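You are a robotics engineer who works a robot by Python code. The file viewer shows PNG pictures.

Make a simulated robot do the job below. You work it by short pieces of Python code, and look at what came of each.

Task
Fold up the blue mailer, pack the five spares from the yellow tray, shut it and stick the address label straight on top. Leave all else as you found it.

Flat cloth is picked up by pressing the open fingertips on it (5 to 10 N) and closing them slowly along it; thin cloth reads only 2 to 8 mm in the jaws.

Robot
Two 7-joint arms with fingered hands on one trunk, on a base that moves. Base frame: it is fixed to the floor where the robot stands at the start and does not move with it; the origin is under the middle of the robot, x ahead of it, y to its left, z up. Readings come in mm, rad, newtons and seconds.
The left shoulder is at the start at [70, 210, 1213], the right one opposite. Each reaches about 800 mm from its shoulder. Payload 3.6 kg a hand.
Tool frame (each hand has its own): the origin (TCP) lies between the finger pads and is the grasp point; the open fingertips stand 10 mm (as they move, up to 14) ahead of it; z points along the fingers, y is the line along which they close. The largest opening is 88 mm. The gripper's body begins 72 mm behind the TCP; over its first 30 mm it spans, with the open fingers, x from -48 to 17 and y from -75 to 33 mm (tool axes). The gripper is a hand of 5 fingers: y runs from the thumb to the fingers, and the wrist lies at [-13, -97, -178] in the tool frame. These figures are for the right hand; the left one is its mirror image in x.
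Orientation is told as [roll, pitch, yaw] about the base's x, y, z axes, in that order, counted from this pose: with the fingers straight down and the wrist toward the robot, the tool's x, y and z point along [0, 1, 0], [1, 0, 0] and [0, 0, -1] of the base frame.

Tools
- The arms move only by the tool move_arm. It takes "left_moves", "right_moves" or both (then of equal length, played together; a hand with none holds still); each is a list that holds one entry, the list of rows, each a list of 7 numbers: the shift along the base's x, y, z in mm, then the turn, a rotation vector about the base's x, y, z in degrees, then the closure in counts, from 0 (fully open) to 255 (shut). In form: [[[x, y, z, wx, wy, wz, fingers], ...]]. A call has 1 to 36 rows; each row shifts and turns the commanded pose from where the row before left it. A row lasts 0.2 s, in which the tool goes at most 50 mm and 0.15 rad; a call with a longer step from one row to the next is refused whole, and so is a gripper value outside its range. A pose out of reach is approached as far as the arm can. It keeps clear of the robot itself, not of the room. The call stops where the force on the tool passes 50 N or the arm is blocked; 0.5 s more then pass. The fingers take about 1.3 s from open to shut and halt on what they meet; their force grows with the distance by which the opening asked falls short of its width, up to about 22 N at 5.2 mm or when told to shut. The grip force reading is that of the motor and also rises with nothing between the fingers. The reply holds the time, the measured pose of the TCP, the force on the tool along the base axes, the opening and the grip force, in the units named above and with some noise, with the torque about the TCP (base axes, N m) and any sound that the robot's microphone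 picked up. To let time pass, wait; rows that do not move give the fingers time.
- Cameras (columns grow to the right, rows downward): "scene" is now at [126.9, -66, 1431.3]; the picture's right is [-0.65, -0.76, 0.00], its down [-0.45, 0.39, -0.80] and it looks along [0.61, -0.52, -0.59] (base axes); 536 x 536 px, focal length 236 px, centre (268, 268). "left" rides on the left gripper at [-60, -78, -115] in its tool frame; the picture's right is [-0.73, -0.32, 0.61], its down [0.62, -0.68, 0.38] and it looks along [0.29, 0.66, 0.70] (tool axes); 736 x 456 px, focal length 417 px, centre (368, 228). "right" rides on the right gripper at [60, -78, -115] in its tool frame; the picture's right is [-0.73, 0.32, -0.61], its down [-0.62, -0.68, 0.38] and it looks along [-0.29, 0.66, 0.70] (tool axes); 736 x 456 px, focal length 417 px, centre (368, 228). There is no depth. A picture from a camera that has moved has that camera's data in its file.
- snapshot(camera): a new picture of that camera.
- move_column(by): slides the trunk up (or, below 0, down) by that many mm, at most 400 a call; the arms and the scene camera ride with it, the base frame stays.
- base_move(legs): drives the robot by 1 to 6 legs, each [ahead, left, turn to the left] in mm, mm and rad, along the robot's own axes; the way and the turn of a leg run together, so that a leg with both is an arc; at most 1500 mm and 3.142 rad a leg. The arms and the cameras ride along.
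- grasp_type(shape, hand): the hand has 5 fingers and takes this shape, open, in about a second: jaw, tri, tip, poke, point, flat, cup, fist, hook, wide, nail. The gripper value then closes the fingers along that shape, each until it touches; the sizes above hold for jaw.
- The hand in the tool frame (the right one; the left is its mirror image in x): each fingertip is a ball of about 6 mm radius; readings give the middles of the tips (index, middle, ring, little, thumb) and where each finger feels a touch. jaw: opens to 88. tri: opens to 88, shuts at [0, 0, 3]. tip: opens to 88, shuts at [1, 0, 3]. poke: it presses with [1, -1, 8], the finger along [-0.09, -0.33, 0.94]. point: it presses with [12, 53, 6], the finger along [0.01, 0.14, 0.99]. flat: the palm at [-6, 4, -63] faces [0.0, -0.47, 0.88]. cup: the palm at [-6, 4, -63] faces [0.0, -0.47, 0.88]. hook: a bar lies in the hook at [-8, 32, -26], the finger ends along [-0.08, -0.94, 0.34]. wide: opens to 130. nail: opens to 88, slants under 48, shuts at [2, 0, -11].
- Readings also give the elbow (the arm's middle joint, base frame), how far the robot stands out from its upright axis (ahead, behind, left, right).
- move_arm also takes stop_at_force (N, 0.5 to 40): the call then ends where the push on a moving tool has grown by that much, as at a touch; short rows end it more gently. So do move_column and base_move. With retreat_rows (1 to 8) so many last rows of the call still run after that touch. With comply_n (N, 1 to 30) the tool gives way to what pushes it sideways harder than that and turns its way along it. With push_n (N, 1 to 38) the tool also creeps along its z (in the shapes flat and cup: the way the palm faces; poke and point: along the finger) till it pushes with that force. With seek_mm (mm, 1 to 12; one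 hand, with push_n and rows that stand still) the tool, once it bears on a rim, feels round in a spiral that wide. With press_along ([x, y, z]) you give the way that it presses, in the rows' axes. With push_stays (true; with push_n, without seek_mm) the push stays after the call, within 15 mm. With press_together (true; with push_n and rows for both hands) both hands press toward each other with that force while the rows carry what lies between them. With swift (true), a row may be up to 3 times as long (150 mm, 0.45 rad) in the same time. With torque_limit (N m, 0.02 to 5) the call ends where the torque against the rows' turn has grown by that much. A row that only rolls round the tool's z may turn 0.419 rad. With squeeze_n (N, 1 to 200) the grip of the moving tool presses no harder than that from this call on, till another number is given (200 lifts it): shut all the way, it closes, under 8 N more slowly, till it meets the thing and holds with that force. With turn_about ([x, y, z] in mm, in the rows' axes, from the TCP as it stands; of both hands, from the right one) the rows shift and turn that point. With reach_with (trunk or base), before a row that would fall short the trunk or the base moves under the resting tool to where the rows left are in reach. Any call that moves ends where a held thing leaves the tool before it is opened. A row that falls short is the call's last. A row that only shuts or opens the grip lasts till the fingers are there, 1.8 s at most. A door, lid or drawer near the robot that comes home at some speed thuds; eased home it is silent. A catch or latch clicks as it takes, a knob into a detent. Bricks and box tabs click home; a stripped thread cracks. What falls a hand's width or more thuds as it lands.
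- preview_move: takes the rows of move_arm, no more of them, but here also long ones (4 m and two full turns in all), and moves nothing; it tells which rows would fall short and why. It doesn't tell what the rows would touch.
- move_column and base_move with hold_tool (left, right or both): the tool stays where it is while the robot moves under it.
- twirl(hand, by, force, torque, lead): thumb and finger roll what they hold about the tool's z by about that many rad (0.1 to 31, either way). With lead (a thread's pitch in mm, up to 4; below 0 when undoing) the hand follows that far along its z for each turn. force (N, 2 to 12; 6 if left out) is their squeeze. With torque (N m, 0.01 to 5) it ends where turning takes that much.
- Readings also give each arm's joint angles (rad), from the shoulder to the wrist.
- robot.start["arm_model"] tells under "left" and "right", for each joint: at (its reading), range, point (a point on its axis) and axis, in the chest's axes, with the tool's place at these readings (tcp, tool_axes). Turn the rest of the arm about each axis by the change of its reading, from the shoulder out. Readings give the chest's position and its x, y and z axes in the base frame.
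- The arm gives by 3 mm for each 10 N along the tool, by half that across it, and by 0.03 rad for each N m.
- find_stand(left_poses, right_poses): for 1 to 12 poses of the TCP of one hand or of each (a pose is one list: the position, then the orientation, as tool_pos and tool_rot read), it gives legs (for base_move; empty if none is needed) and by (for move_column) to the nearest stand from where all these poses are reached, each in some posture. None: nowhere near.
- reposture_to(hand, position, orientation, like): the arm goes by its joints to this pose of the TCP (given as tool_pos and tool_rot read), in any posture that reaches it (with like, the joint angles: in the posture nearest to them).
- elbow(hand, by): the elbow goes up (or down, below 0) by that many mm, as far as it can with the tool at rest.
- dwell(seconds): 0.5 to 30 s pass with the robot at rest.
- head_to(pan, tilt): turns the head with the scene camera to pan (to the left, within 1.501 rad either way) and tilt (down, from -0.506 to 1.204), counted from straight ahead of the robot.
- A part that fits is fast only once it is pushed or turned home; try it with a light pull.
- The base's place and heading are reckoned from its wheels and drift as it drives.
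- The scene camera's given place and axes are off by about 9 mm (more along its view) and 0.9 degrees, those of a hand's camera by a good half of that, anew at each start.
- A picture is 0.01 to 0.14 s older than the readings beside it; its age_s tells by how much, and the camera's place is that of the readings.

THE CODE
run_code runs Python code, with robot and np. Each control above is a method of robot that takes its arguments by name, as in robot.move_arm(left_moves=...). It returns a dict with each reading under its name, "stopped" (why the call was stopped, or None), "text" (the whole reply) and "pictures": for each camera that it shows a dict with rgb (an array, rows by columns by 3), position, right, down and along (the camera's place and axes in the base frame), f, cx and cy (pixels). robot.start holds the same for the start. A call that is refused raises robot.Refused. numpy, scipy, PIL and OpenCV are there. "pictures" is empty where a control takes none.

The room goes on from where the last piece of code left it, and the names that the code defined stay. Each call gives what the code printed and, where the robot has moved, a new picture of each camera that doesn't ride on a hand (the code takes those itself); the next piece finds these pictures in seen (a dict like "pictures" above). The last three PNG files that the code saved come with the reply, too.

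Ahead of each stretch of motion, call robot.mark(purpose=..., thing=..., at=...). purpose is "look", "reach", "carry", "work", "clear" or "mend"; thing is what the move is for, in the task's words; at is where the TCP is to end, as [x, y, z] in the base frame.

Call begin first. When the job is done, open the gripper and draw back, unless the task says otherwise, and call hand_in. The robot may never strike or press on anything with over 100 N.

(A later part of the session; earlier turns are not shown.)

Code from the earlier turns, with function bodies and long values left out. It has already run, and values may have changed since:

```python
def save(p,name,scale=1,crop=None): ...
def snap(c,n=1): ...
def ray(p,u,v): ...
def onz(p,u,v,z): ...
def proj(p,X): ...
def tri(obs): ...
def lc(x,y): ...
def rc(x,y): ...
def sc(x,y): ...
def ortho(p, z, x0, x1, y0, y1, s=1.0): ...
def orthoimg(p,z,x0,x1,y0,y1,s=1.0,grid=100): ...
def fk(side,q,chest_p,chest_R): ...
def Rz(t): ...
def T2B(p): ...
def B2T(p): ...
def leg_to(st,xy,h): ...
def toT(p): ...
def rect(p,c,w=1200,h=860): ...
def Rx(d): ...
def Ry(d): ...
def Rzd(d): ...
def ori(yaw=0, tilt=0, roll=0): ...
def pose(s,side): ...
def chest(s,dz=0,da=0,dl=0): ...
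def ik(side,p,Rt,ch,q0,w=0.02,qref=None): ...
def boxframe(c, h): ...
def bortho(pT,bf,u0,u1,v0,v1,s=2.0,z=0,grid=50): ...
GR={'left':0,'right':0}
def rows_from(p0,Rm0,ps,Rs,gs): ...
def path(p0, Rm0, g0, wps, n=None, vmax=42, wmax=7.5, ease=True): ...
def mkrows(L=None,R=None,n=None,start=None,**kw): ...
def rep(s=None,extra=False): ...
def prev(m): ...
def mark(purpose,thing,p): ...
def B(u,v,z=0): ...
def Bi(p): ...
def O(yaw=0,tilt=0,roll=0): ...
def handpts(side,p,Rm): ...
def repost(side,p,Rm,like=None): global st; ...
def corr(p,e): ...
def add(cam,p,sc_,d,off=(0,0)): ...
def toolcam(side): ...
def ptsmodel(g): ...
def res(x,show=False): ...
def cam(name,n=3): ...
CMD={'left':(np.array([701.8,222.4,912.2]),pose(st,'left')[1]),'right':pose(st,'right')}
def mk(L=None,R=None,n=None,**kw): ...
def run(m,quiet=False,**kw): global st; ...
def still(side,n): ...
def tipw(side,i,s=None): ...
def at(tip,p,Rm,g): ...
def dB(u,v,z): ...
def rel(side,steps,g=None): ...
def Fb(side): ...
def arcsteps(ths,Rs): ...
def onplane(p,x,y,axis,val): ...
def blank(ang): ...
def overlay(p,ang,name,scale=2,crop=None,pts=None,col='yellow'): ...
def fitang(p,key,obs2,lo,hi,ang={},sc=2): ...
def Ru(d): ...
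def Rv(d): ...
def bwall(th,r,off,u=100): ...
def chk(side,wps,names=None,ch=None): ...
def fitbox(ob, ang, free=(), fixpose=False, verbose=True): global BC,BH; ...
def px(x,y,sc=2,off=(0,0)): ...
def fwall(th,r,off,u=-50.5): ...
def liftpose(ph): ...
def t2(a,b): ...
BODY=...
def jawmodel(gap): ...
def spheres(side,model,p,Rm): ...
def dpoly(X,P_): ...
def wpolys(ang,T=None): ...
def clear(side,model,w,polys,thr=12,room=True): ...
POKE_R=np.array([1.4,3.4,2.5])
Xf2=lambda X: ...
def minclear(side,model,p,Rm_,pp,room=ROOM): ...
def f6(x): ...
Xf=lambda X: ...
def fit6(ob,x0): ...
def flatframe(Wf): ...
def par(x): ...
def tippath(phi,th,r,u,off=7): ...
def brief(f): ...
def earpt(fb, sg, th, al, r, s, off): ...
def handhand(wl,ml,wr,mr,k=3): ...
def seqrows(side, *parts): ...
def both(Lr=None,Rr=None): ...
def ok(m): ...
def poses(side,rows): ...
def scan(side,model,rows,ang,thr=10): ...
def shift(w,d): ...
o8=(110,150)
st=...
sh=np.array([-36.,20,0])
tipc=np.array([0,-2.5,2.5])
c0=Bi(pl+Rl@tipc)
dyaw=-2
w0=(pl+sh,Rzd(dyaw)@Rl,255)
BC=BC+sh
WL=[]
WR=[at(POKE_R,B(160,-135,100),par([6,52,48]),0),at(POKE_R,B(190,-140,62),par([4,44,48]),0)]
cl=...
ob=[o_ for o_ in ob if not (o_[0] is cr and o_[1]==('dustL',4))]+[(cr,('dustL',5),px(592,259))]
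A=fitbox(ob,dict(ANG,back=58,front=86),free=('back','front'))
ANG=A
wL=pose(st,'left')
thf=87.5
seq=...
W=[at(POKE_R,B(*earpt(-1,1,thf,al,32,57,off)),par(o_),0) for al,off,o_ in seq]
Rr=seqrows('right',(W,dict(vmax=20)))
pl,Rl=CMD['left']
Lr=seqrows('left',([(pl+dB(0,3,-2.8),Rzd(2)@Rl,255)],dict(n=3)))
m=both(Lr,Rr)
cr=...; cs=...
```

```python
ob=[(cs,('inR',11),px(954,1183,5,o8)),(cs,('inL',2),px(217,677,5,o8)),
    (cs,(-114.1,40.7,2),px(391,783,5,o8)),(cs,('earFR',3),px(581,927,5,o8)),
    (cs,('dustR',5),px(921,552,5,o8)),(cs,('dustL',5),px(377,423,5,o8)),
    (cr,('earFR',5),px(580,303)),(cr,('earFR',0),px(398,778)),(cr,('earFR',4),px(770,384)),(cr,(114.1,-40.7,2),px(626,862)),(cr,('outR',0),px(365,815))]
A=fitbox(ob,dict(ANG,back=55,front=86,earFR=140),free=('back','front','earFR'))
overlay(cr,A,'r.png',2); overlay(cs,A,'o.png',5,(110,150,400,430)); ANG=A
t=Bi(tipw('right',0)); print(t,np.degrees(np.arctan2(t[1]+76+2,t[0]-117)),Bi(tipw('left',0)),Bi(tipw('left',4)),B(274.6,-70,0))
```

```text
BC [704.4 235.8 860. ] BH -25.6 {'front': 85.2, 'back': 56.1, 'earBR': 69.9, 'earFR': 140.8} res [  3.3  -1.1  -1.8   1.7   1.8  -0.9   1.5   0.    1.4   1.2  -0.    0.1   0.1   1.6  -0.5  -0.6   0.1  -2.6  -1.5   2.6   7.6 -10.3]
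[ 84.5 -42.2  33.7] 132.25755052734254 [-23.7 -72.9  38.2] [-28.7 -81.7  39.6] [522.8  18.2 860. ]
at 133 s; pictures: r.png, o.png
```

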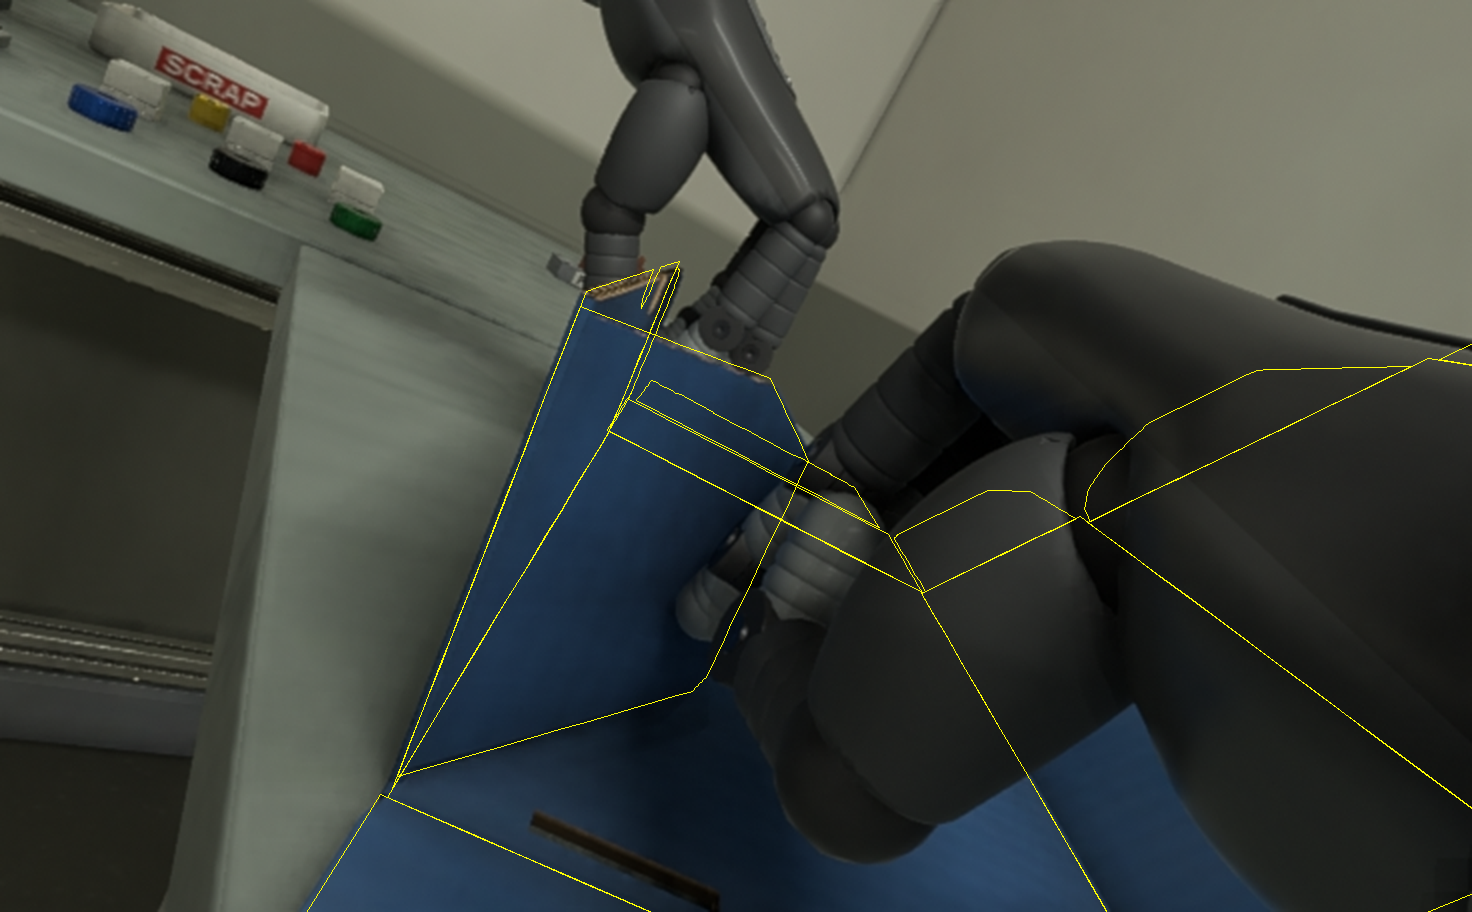

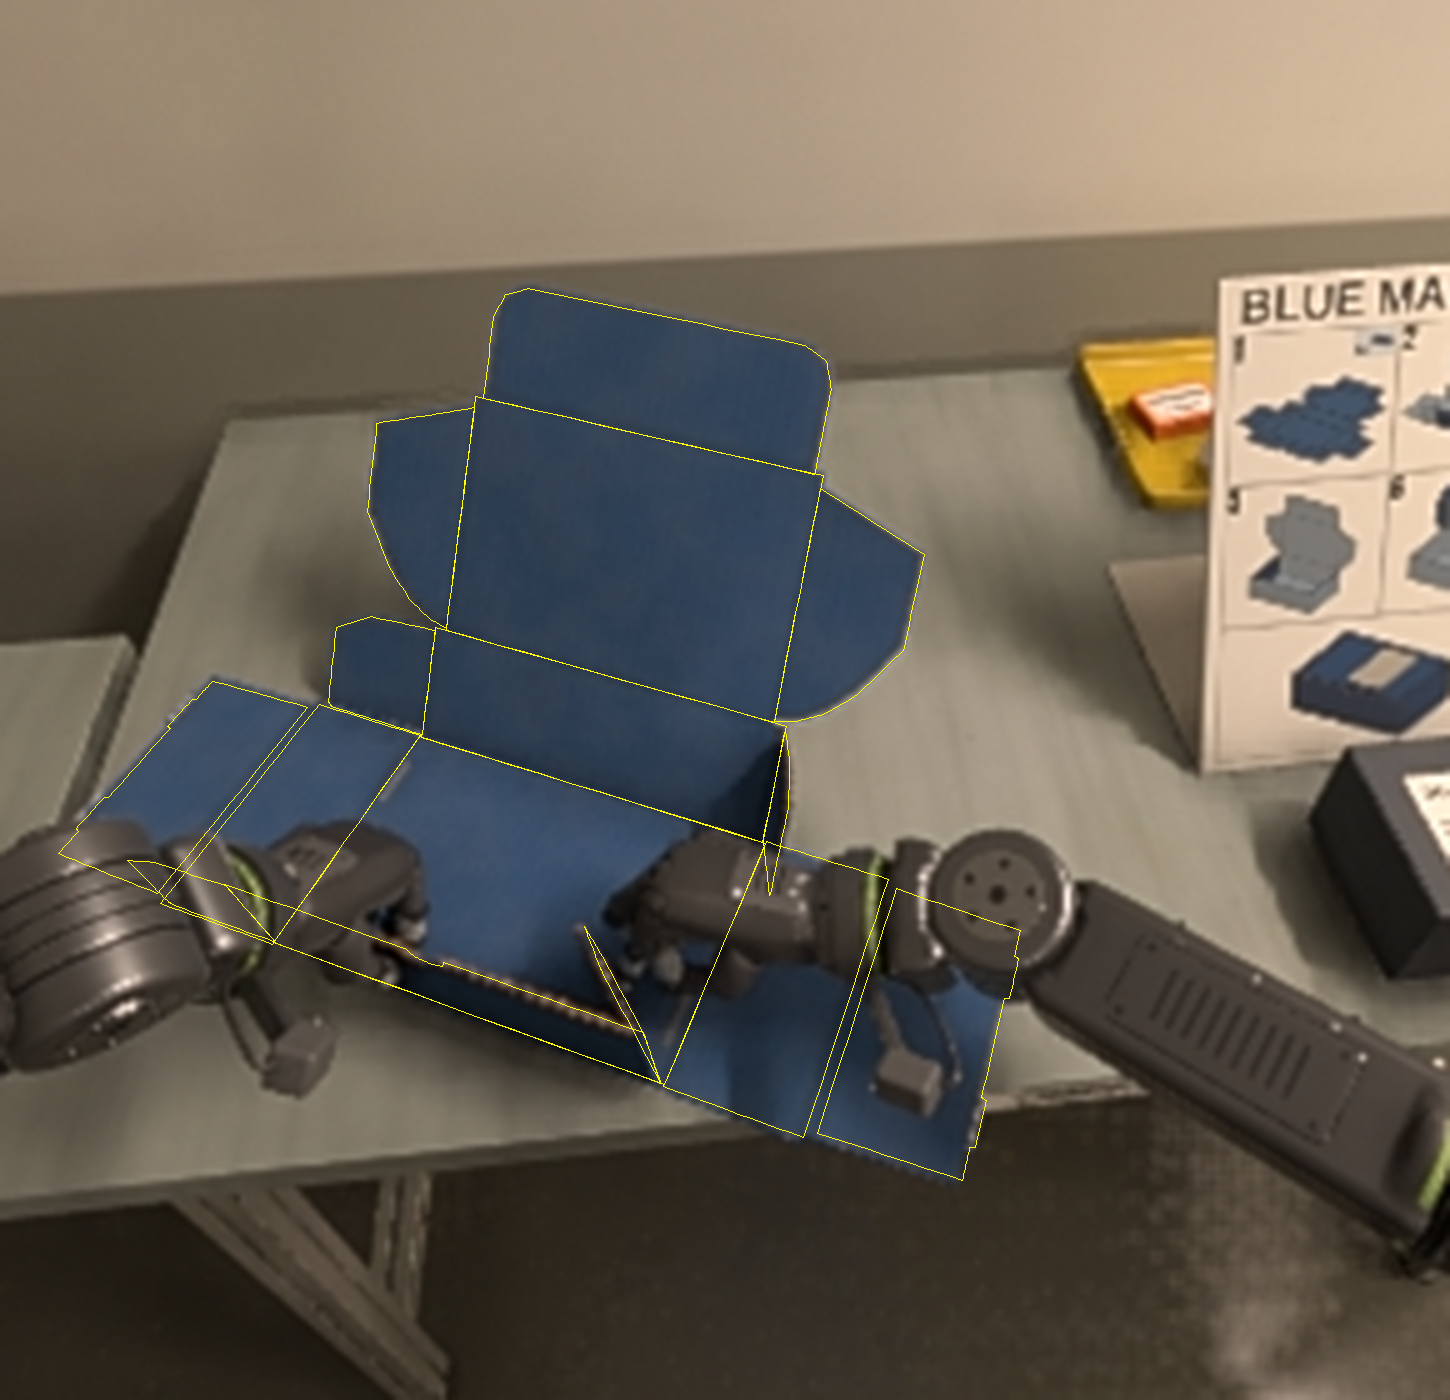

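```python
W=[at(POKE_R,B(*earpt(-1,1,85.5,al,33,s_,7)),par(o_),0) for al,s_,o_ in [(147,51,[-16,101,35]),(156,53,[-18,104,34])]]
for w,al in zip(W,(147,156)): print(Bi(w[0]),clear('right','poke',w,wpolys(dict(ANG,earFR=al)),10))
m=both(None,seqrows('right',(W,dict(n=4,ease=False))))
if ok(m):
    mark('work','right front ear of the blue mailer',W[-1][0])
    run(m,stop_at_force=3.5); print(Fb('right'))
    st=robot.dwell(seconds=2.5); print(Fb('right'),Fb('left'))
    t=Bi(tipw('right',0)); print(t,np.degrees(np.arctan2(t[1]+76+2,t[0]-117)))
    cr=cam('right',3); overlay(cr,dict(ANG,earFR=155),'r.png',2)
```

```text
[ 81.9 -42.9  36. ] [(1, 'tip', 'earFR'), (6, 'dip', 'earFR')]
[ 75.2 -48.4  35.5] [(1, 'tip', 'earFR'), (7, 'dip', 'earFR')]
4 rows: every row is in reach
  cmd-meas right [ 0.2 -0.  -2.1]
t 133.9 stopped: None
  left [649.5 293.7 901.7] yaw -29.9 tilt 0.1 roll 0.1 F [-1.4  0.9 11.9] gap 0.0 gf 21.9 q [0.65, 0.99, -1.16, 2.08, 0.59, -0.92, 0.65]
  right [628.  188.8 897.6] yaw 65.6 tilt 36.3 roll 21.9 F [-0.1  0.4  1.2] gap 0.1 gf 0.1 q [0.42, 0.46, -0.91, 1.54, 1.92, -0.69, -1.11]
  > left_touch: [[-5.1, -0.8, 3.5], [8.3, -1.4, 2.7], [22.8, -2.8, 1.2], [34.9, -3.3, -10.4], [0.6, -4.0, 1.9]]
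  > right_touch: [[3.3, 3.6, 8.5], -, -, -, -]
  > right joints allow a turn about the tool's z of: [0.349, -2.269]
[-0.3 -0.2  1.2]
[1.  0.3 0.4] [-0.3 -1.2 11.6]
[ 73.4 -51.6  35.6] 148.84695032940502
at 136 s; pictures: scene, r.png
```

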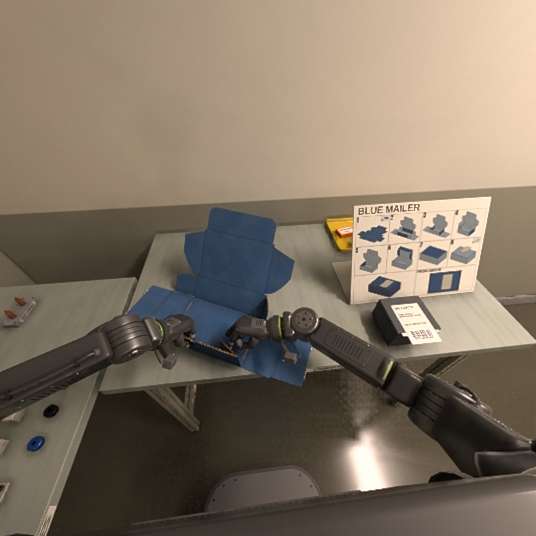

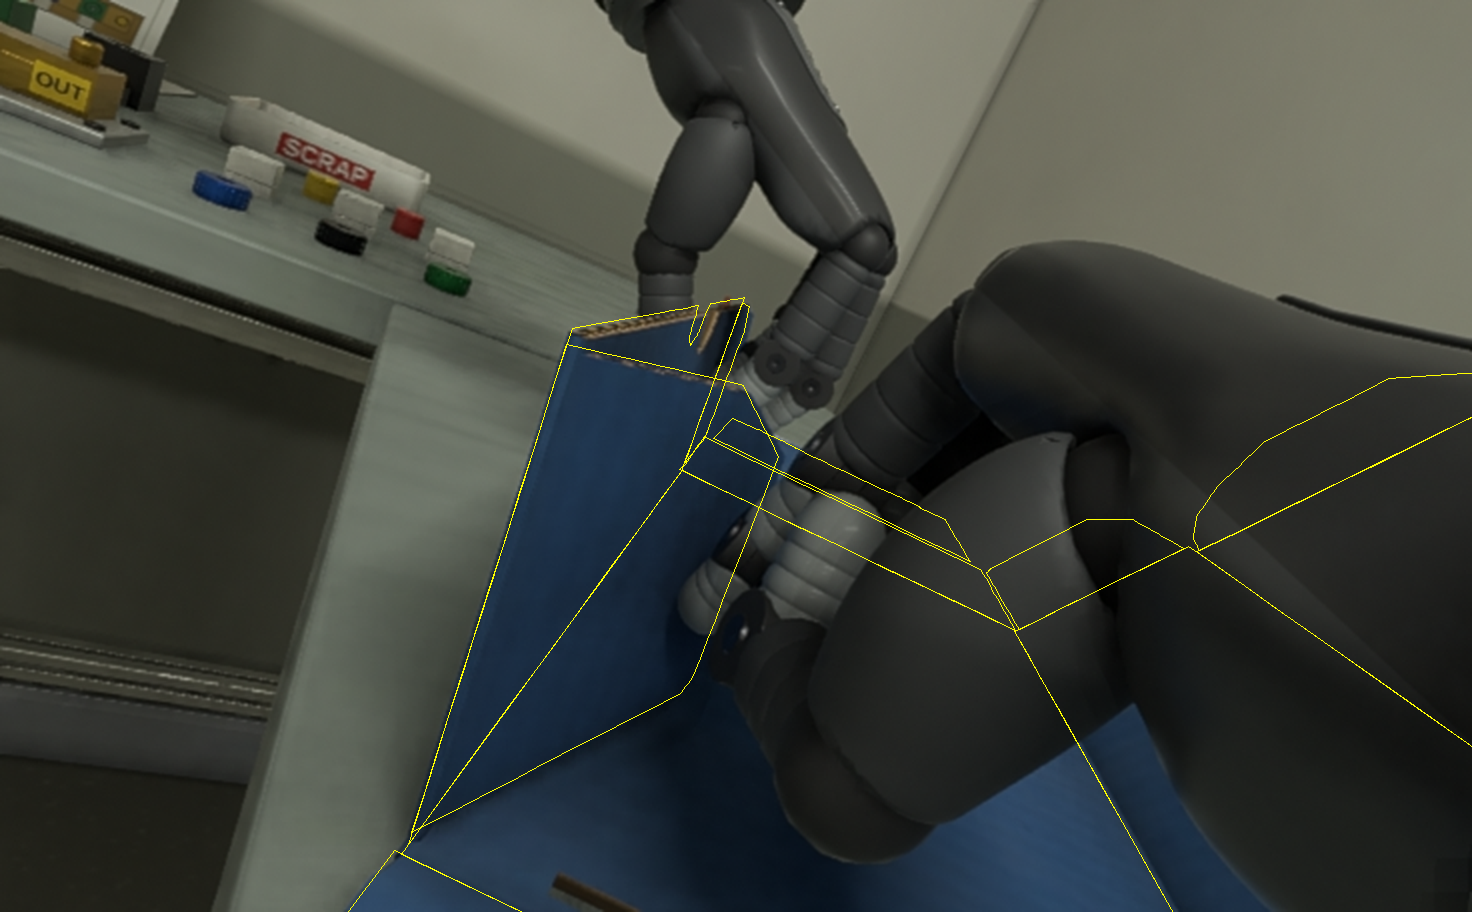

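```python
def jawdense(gap):
    y=gap/2+6; k=gap/88; H=[]
    for n,x,z in [('1',5,2.5),('2',-9,3),('3',-23,0),('4',-36,-14)]:
        a_=np.array([x,y,z]); b_=np.array([x,14+k*39,z-17]); c_=np.array([x,26+k*28,z-40])
        H+=[('tip'+n,a_,6),('td'+n,(a_+b_)/2,6.5),('dip'+n,b_,7),('dp'+n,b_*.67+c_*.33,7),('dq'+n,b_*.33+c_*.67,7.5),('pip'+n,c_,8)]
    return H+[('th',(0,-y,2),6),('thIP',(0,-20-k*25,-19),8),('thMCP',(0,-32-k*4,-50),12),('thB',(0,-31,-78),17)]+BODY
IXJ=np.array([5,49.5,2.3])
for yaw_,tilt_ in [(50,55),(50,62),(60,62),(50,70)]:
    Rs=O(yaw_,tilt_); w=at(IXJ,B(257,-58,-24),Rs,0)
    print(yaw_,tilt_,clear('right',jawdense(88),w,wpolys(ANG),9)); chk('right',[w])
Rs=O(52,62); hd=np.array([-np.sin(np.radians(52)),np.cos(np.radians(52)),0])
wpre=at(IXJ,B(*(np.array([257,-58,-22])-42*hd)),Rs,0)
print(clear('right',jawdense(88),wpre,wpolys(ANG),25))
WR=[at(POKE_R,B(*earpt(-1,1,85.5,122,33,55,7)),par([-10,96,38]),0),
    at(POKE_R,B(*earpt(-1,1,85.5,80,36,54,10)),par([-4,86,44]),0),
    at(POKE_R,B(215,-55,42),O(72,52),0),
    at(POKE_R,B(290,-92,18),O(60,58),0),
    (wpre[0],Rs,0)]
Rr=seqrows('right',(WR,dict(vmax=36)))
ANG['earFR']=84
scan('right','poke',Rr,ANG,12); chk('right',WR)
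m=both(None,Rr); ok(m)
```

```text
50 55 [(-3, 'dq1', 'inR'), (1, 'dp1', 'inR'), (1, 'pip1', 'inR'), (2, 'dp2', 'inR'), (3, 'dq2', 'inR'), (3, 'tip3', 'tablefront'), (5, 'dip1', 'inR'), (6, 'dip2', 'inR'), (6, 'pip2', 'inR')]
r 0 tcp [515.7  11.8 796.8] [-0.61, -0.2, 0.25, 1.6, 2.14, -0.94, -2.39] err 0.0 m 0.20 j2 elb [ 124.8  -16.9 1008.8] wr [337.8 -82.9 819.4]
50 62 [(1, 'dq1', 'inR'), (3, 'dp1', 'inR'), (3, 'tip3', 'tablefront'), (4, 'pip1', 'inR'), (5, 'dp2', 'inR'), (6, 'dq2', 'inR'), (6, 'tip2', 'tablefront'), (7, 'dip1', 'inR'), (7, 'dip2', 'inR')]
r 0 tcp [520.2  13.9 793.4] [-0.53, -0.22, 0.3, 1.45, 2.23, -1.1, -2.5] err 0.0 m 0.18 j2 elb [146.1 -13.7 998.6] wr [341.2 -81.3 791.3]
60 62 [(-2, 'tip3', 'tablefront'), (1, 'dq1', 'inR'), (1, 'tip4', 'tablefront'), (3, 'dp1', 'inR'), (4, 'dp2', 'inR'), (4, 'pip1', 'inR'), (4, 'td3', 'tablefront'), (4, 'tip2', 'tablefront'), (5, 'dq2', 'inR')]
r 0 tcp [523.2  10.5 793.4] [-0.48, -0.09, 0.25, 1.42, 2.19, -1.15, -2.39] err 0.0 m 0.26 j6 elb [156.7 -51.6 988.7] wr [ 363.4 -114.4  791.3]
50 70 [(3, 'tip3', 'tablefront'), (5, 'dq1', 'inR'), (6, 'dp1', 'inR'), (6, 'tip2', 'tablefront'), (8, 'dp2', 'inR'), (8, 'pip1', 'inR'), (9, 'dip1', 'inR')]
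r 0 tcp [525.9  16.5 790.3] [-0.43, -0.21, 0.33, 1.25, 2.32, -1.29, -2.61] err 0.0 m 0.13 j6 elb [173.7 -18.  986.6] wr [348.9 -77.8 760. ]
[(24, 'tip1', 'inR')]
r 0 [ 81. -39.  36.] [(-2, 'thMCP', 'earFR'), (9, 'thB', 'earFR'), (9, 'thIP', 'earFR')]
r 1 [ 97. -27.  37.] [(-5, 'thIP', 'earFR'), (-3, 't2', 'earFR'), (10, 'dip3', 'earFR'), (11, 'dip2', 'earFR')]
r 2 [118. -24.  39.] [(-3, 'dip', 'earFR'), (-2, 'dip2', 'earFR'), (2, 'pip', 'earFR'), (3, 'tip', 'earFR'), (7, 'pip2', 'earFR')]
r 3 [144. -27.  40.] [(11, 'tip', 'earFR')]
r 0 tcp [638.2 159.  897.4] [0.26, 0.48, -0.74, 1.65, 1.74, -0.62, -1.12] err 0.0 m 0.80 j6 elb [ 366.  -197.8 1007.9] wr [600.  -26.2 971. ]
r 1 tcp [619.9 120.4 900.3] [-0.03, 0.5, -0.53, 1.83, 1.7, -0.5, -1.26] err 0.0 m 0.68 j4 elb [ 290.5 -205.4  996.2] wr [539.4 -55.7 960.7]
r 2 tcp [560.2  61.6 900.9] [-0.52, 0.22, -0.1, 1.99, 1.86, -0.64, -1.76] err 0.0 m 0.53 j4 elb [ 150.  -137.4  998.5] wr [431.7 -91.8 933.9]
r 3 tcp [493.8  10.5 876.4] [-0.75, -0.08, 0.19, 1.91, 2.1, -0.95, -2.15] err 0.0 m 0.33 j2 elb [  85.1  -54.4 1029.7] wr [ 334.3 -114.2  888.5]
r 4 tcp [483.2  -5.5 795.4] [-0.6, -0.18, 0.32, 1.47, 2.25, -1.18, -2.47] err 0.0 m 0.22 j2 elb [ 124.5  -27.  1007.1] wr [ 307.5 -106.9  793.3]
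12 rows: every row is in reach
at 136 s; pictures: scene
```

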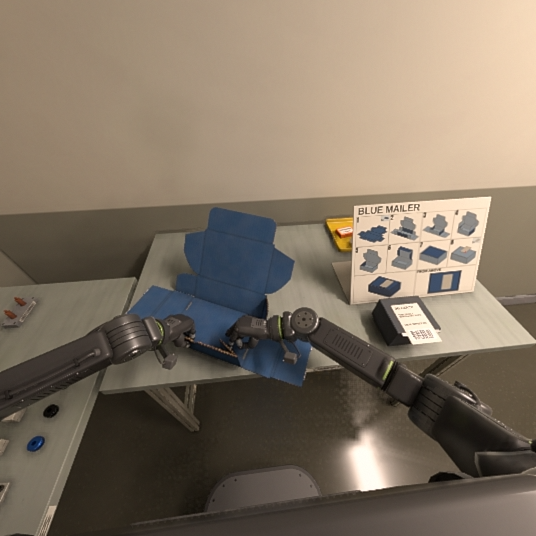

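```python
YW=44
Rs=O(YW,60); hd=np.array([-np.sin(np.radians(YW)),np.cos(np.radians(YW)),0])
wpre=at(IXJ,B(*(np.array([258,-58,-25])-38*hd)),Rs,0)
print(clear('right',jawdense(88),wpre,wpolys(ANG),25))
WR[-2]=at(POKE_R,B(286,-96,18),O(56,57),0); WR[-1]=(wpre[0],Rs,0)
Rr=seqrows('right',(WR,dict(vmax=36)))
m=both(None,Rr)
if ok(m):
    mark('reach','right side wall of the blue mailer',at(IXJ,B(258,-58,-25),Rs,0)[0])
    run(m)
    st=robot.grasp_type(shape='jaw',hand='right'); GR['right']=0; rep(); print(st['right_fingertips'])
    cs=cam('scene',3); overlay(cs,ANG,'o.png',5,(110,150,400,430))
    cr=cam('right',3); overlay(cr,ANG,'r.png',2,pts=[[560,l_,860] for l_ in range(-40,200,20)])
```

```text
[(25, 'td1', 'inR')]
12 rows: every row is in reach
  cmd-meas right [ 2.9  1.  -2.8]
t 139.4 stopped: None
  left [648.5 295.4 901.7] yaw -30.0 tilt 0.1 roll 0.1 F [-1.  -0.3 11.1] gap 0.0 gf 22.4 q [0.65, 0.98, -1.16, 2.08, 0.59, -0.91, 0.65]
  right [478.    1.8 796.1] yaw 18.3 tilt 60.0 roll -0.1 F [ 0.1 -0.4  0. ] gap 0.1 gf 0.0 q [-0.71, -0.03, 0.04, 1.52, 2.69, -0.94, -2.82]
  > left_touch: [[-5.4, -1.0, 4.2], [9.1, -1.6, 3.7], [21.7, -3.7, 1.4], [35.4, -4.8, -10.3], [0.0, -4.2, 0.7]]
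  > right joints allow a turn about the tool's z of: [0.349, -4.363]
t 140.3 stopped: None
  left [648.5 295.4 901.7] yaw -30.0 tilt 0.1 roll 0.1 F [-0.5  0.4 11.6] gap 0.0 gf 22.4 q [0.65, 0.98, -1.16, 2.08, 0.59, -0.91, 0.65]
  right [477.9   2.  796.2] yaw 18.3 tilt 59.9 roll -0.2 F [-0.8 -0.2  0.1] gap 81.6 gf 0.1 q [-0.71, -0.03, 0.03, 1.53, 2.68, -0.93, -2.81]
  > left_touch: [[-4.9, -0.9, 2.7], [9.0, -0.8, 4.6], [23.2, -2.1, 1.5], [34.2, -5.3, -9.7], [-0.4, -4.1, 0.9]]
[[5.2, 48.1, 3.1], [-9.0, 47.3, 4.5], [-22.4, 42.7, 1.8], [-37.4, 39.8, -11.7], [-0.3, -48.0, 2.1]]
at 141 s; pictures: scene, o.png, r.png
```

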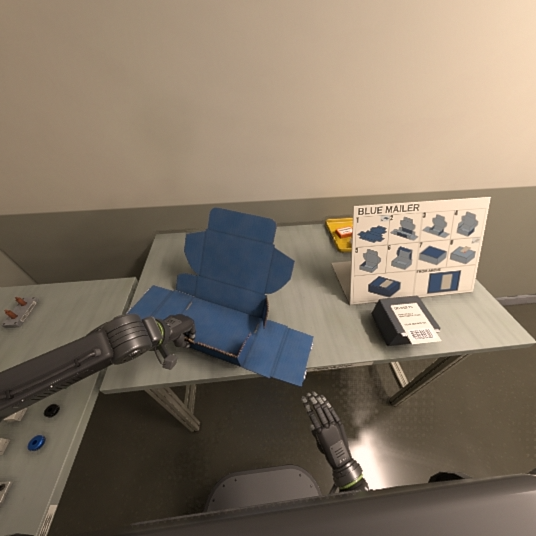

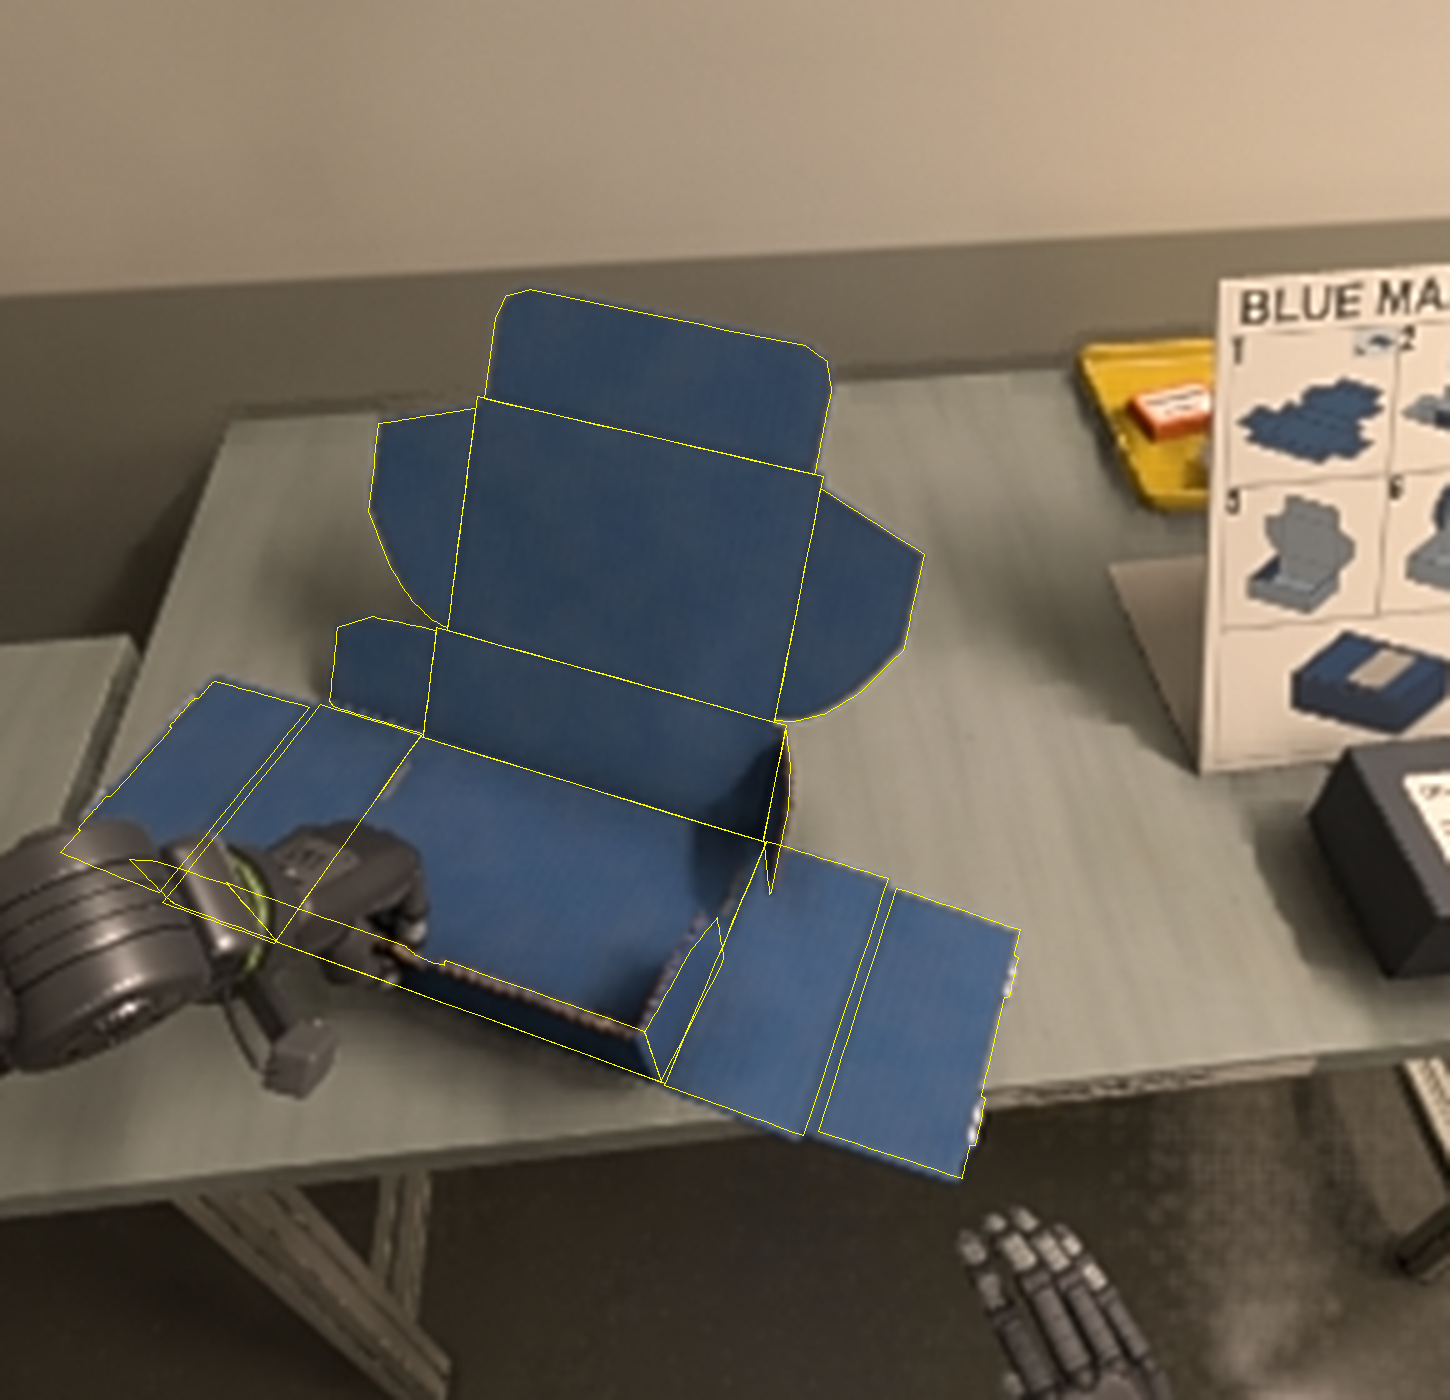

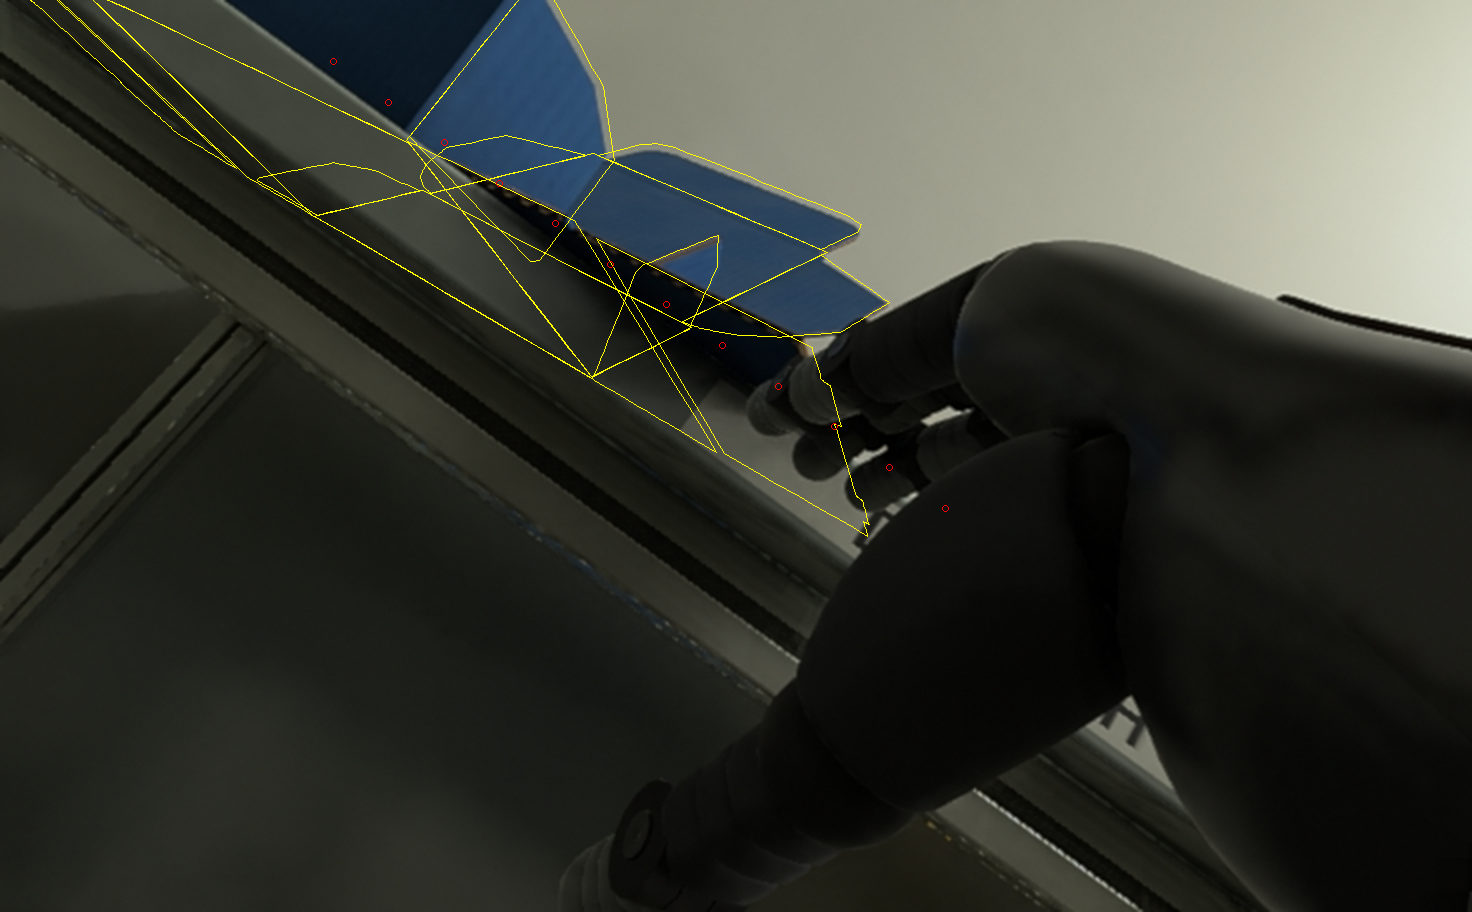

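```python
print(onz(cr,*px(222,0),860),onz(cr,*px(440,165),860))
print([onz(cs,*px(x,y,5,o8),860) for x,y in [(100,1180),(600,1127),(1100,1076),(1400,1046)]])
print(st['right_fingertips'])
A=fitbox([(cr,('earFR',3),px(610,157)),(cr,('earFR',4),px(595,90)),(cs,('earFR',3),px(706,912,5,o8))],ANG,free=('earFR',),fixpose=True)
ANG['earFR']=A['earFR']
def wingpt(sg,om,be,d,off,v):
    # point on the inner wall, d from its hinge, off along the pushed (outer) face's normal
    o=np.radians(om); h=np.radians(om+be/2); f=np.radians(om+be)
    u=119+76*np.cos(o)+6*np.cos(h)+d*np.cos(f)+off*np.sin(f); z=1+76*np.sin(o)+6*np.sin(h)+d*np.sin(f)-off*np.cos(f)
    return np.array([sg*u,v,z])
def minfing(side,w,gap,pan,ang):
    P_=wpolys(ang)[pan]
    return min((dpoly(c,P_)-r,n) for n,c,r in spheres(side,jawdense(gap),w[0],w[1]) if n[-1] in '1234' and not n.startswith('mcp') and not n.startswith('palm'))
wL=pose(st,'left')
seq=[(0,0,58,24,-58,44,60),(12,0,57,17,-58,48,60),(28,0,57,10,-57,58,58),(45,0,57,8,-56,70,54),(65,0,57,7,-55,80,47),(88,0,57,7,-54,88,38),(91,25,57,7,-54,90,29),(91,55,57,7,-54,90,20)]
W=[]
for om,be,d,off,v_,yw,tl in seq:
    w=at(IXJ,B(*wingpt(1,om,be,d,off,v_)),O(yw,tl),0); W.append(w); an=dict(ANG,outR=om,inR=be)
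    pol=wpolys(an); pol.pop('inR')
    print(om,be,np.round(wingpt(1,om,be,d,off,v_)),minfing('right',w,88,'inR',an),clear('right',jawdense(88),w,pol,12)[:4],handhand(wL,jawmodel(0),w,jawmodel(88),1))
chk('right',W)
```

```text
[575.2 229.2 860. ] [580.5 147.2 860. ]
[array([567.6, 437.1, 860. ]), array([566.5, 194.6, 860. ]), array([564.4, -63.5, 860. ]), array([ 562.7, -226.3,  860. ])]
[[5.2, 48.1, 3.1], [-9.0, 47.3, 4.5], [-22.4, 42.7, 1.8], [-37.4, 39.8, -11.7], [-0.3, -48.0, 2.1]]
BC [704.4 235.8 860. ] BH -25.6 {'front': 85.2, 'back': 56.1, 'earBR': 69.9, 'earFR': 88.4} res [-2.5  0.1  1.  -2.7  0.7  0.7]
0 0 [259. -58. -23.] (np.float64(0.5482613946994803), 'dq1') [(6, 'tip3', 'tablefront'), (8, 'tip2', 'tablefront')] [(278, 'tip1', 'tip1')]
12 0 [258. -58.  13.] (np.float64(-2.1125180687989173), 'dp1') [] [(267, 'cam', 'dip1')]
28 0 [246. -57.  57.] (np.float64(-2.547427247634154), 'dip1') [] [(238, 'cam', 'tip1')]
45 0 [223. -56.  94.] (np.float64(-0.3190157046850457), 'dip1') [] [(207, 'cam', 'tip1')]
65 0 [184. -55. 124.] (np.float64(0.46819590132785827), 'tip1') [] [(168, 'cam', 'tip1')]
88 0 [131. -54. 140.] (np.float64(0.4782492867456707), 'tip1') [] [(125, 'cam', 'tip1')]
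91 25 [ 98. -54. 137.] (np.float64(0.13980535082214018), 'tip2') [] [(101, 'mcp1', 'tip1')]
91 55 [ 71. -54. 120.] (np.float64(0.19983204380702535), 'tip2') [] [(73, 'mcp1', 'tip1')]
r 0 tcp [516.5  13.9 795.3] [-0.57, -0.29, 0.31, 1.5, 2.24, -1.03, -2.54] err 0.0 m 0.11 j2 elb [ 136.     7.9 1009.2] wr [328.5 -62.1 800.2]
r 1 tcp [517.7  12.7 831.6] [-0.64, -0.24, 0.24, 1.68, 2.2, -0.96, -2.41] err 0.0 m 0.17 j2 elb [ 115.8   -6.1 1016.7] wr [335.5 -76.2 836.5]
r 2 tcp [525.5  18.7 876.7] [-0.68, -0.08, 0.16, 1.89, 2.06, -0.86, -2.13] err 0.0 m 0.32 j2 elb [ 103.8  -49.4 1017.1] wr [ 361.8 -100.4  888.7]
r 3 tcp [539.1  33.5 914.9] [-0.62, 0.13, 0.06, 2.05, 1.88, -0.78, -1.79] err 0.0 m 0.47 j4 elb [ 120.2 -113.7 1009.7] wr [ 404.6 -116.   941. ]
r 4 tcp [558.8  61.7 949.4] [-0.45, 0.42, -0.13, 2.17, 1.62, -0.64, -1.32] err 0.0 m 0.35 j4 elb [ 175.6 -191.5 1007.9] wr [ 455.1 -105.2  999.7]
r 5 tcp [584.9 102.9 971. ] [-0.12, 0.56, -0.38, 2.19, 1.24, -0.68, -0.77] err 0.0 m 0.32 j4 elb [ 267.4 -225.  1007.7] wr [ 510.2  -67.7 1051.4]
r 6 tcp [598.9 128.8 975.1] [0.13, 0.58, -0.58, 2.18, 0.99, -0.8, -0.42] err 0.0 m 0.33 j4 elb [ 329.9 -226.1 1014.7] wr [ 536.6  -30.9 1083.6]
r 7 tcp [608.9 149.7 965.2] [0.36, 0.58, -0.81, 2.13, 0.83, -0.89, -0.15] err 0.0 m 0.39 j4 elb [ 386.  -221.8 1031.3] wr [ 554.9    7.3 1099.1]
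at 141 s; pictures: none, as the robot has not moved
```

```python
CMD['right']=(pose(st,'right')[0],CMD['right'][1])
seq=[(12,0,55,18,-56,49,60),(28,0,56,12,-56,58,58),(50,0,57,8,-55,72,52)]
w0=at(IXJ,B(256,-56,-25),O(45,60),0)
W=[at(IXJ,B(*wingpt(1,om,be,d,off,v_)),O(yw,tl),0) for om,be,d,off,v_,yw,tl in seq]
Rr=seqrows('right',([w0],dict(n=3,ease=False)),(W,dict(vmax=20)))
m=both(None,Rr)
if ok(m):
    mark('work','right side wall of the blue mailer',W[-1][0])
    run(m); print(Fb('right'),Fb('left'),st['right_fingertips'])
    ANG.update(outR=50,inR=0)
    cs=cam('scene',3); overlay(cs,ANG,'o.png',5,(110,150,400,430))
    cr=cam('right',3); overlay(cr,ANG,'r.png',2)
```

```text
11 rows: every row is in reach
  cmd-meas right [-2.3  1.8  2.2]
t 143.4 stopped: None
  left [648.9 295.  901.7] yaw -29.9 tilt 0.1 roll 0.1 F [-1.   0.2 11.2] gap 0.0 gf 22.1 q [0.65, 0.98, -1.16, 2.08, 0.59, -0.91, 0.65]
  right [545.9  37.4 922.5] yaw 46.3 tilt 51.9 roll -0.1 F [ 0.   0.2 -0.6] gap 81.6 gf 0.1 q [-0.56, 0.57, -0.24, 2.09, 2.33, -0.37, -2.03]
  > left_touch: [[-5.1, -0.8, 3.1], [8.6, -2.4, 4.2], [22.8, -2.9, 0.9], [34.8, -4.3, -10.1], [0.1, -3.9, 1.7]]
  > right_touch: [[8.9, 53.1, 5.8], -, -, -, -]
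  > right joints allow a turn about the tool's z of: [1.745, -3.84]
[-0.2 -0.1 -0.6] [ 0.2 -1.  11.2] [[4.4, 47.7, 2.8], [-9.0, 49.7, 3.2], [-22.7, 50.2, -0.1], [-35.8, 49.5, -16.9], [-0.1, -49.9, 0.7]]
at 144 s; pictures: scene, o.png, r.png
```

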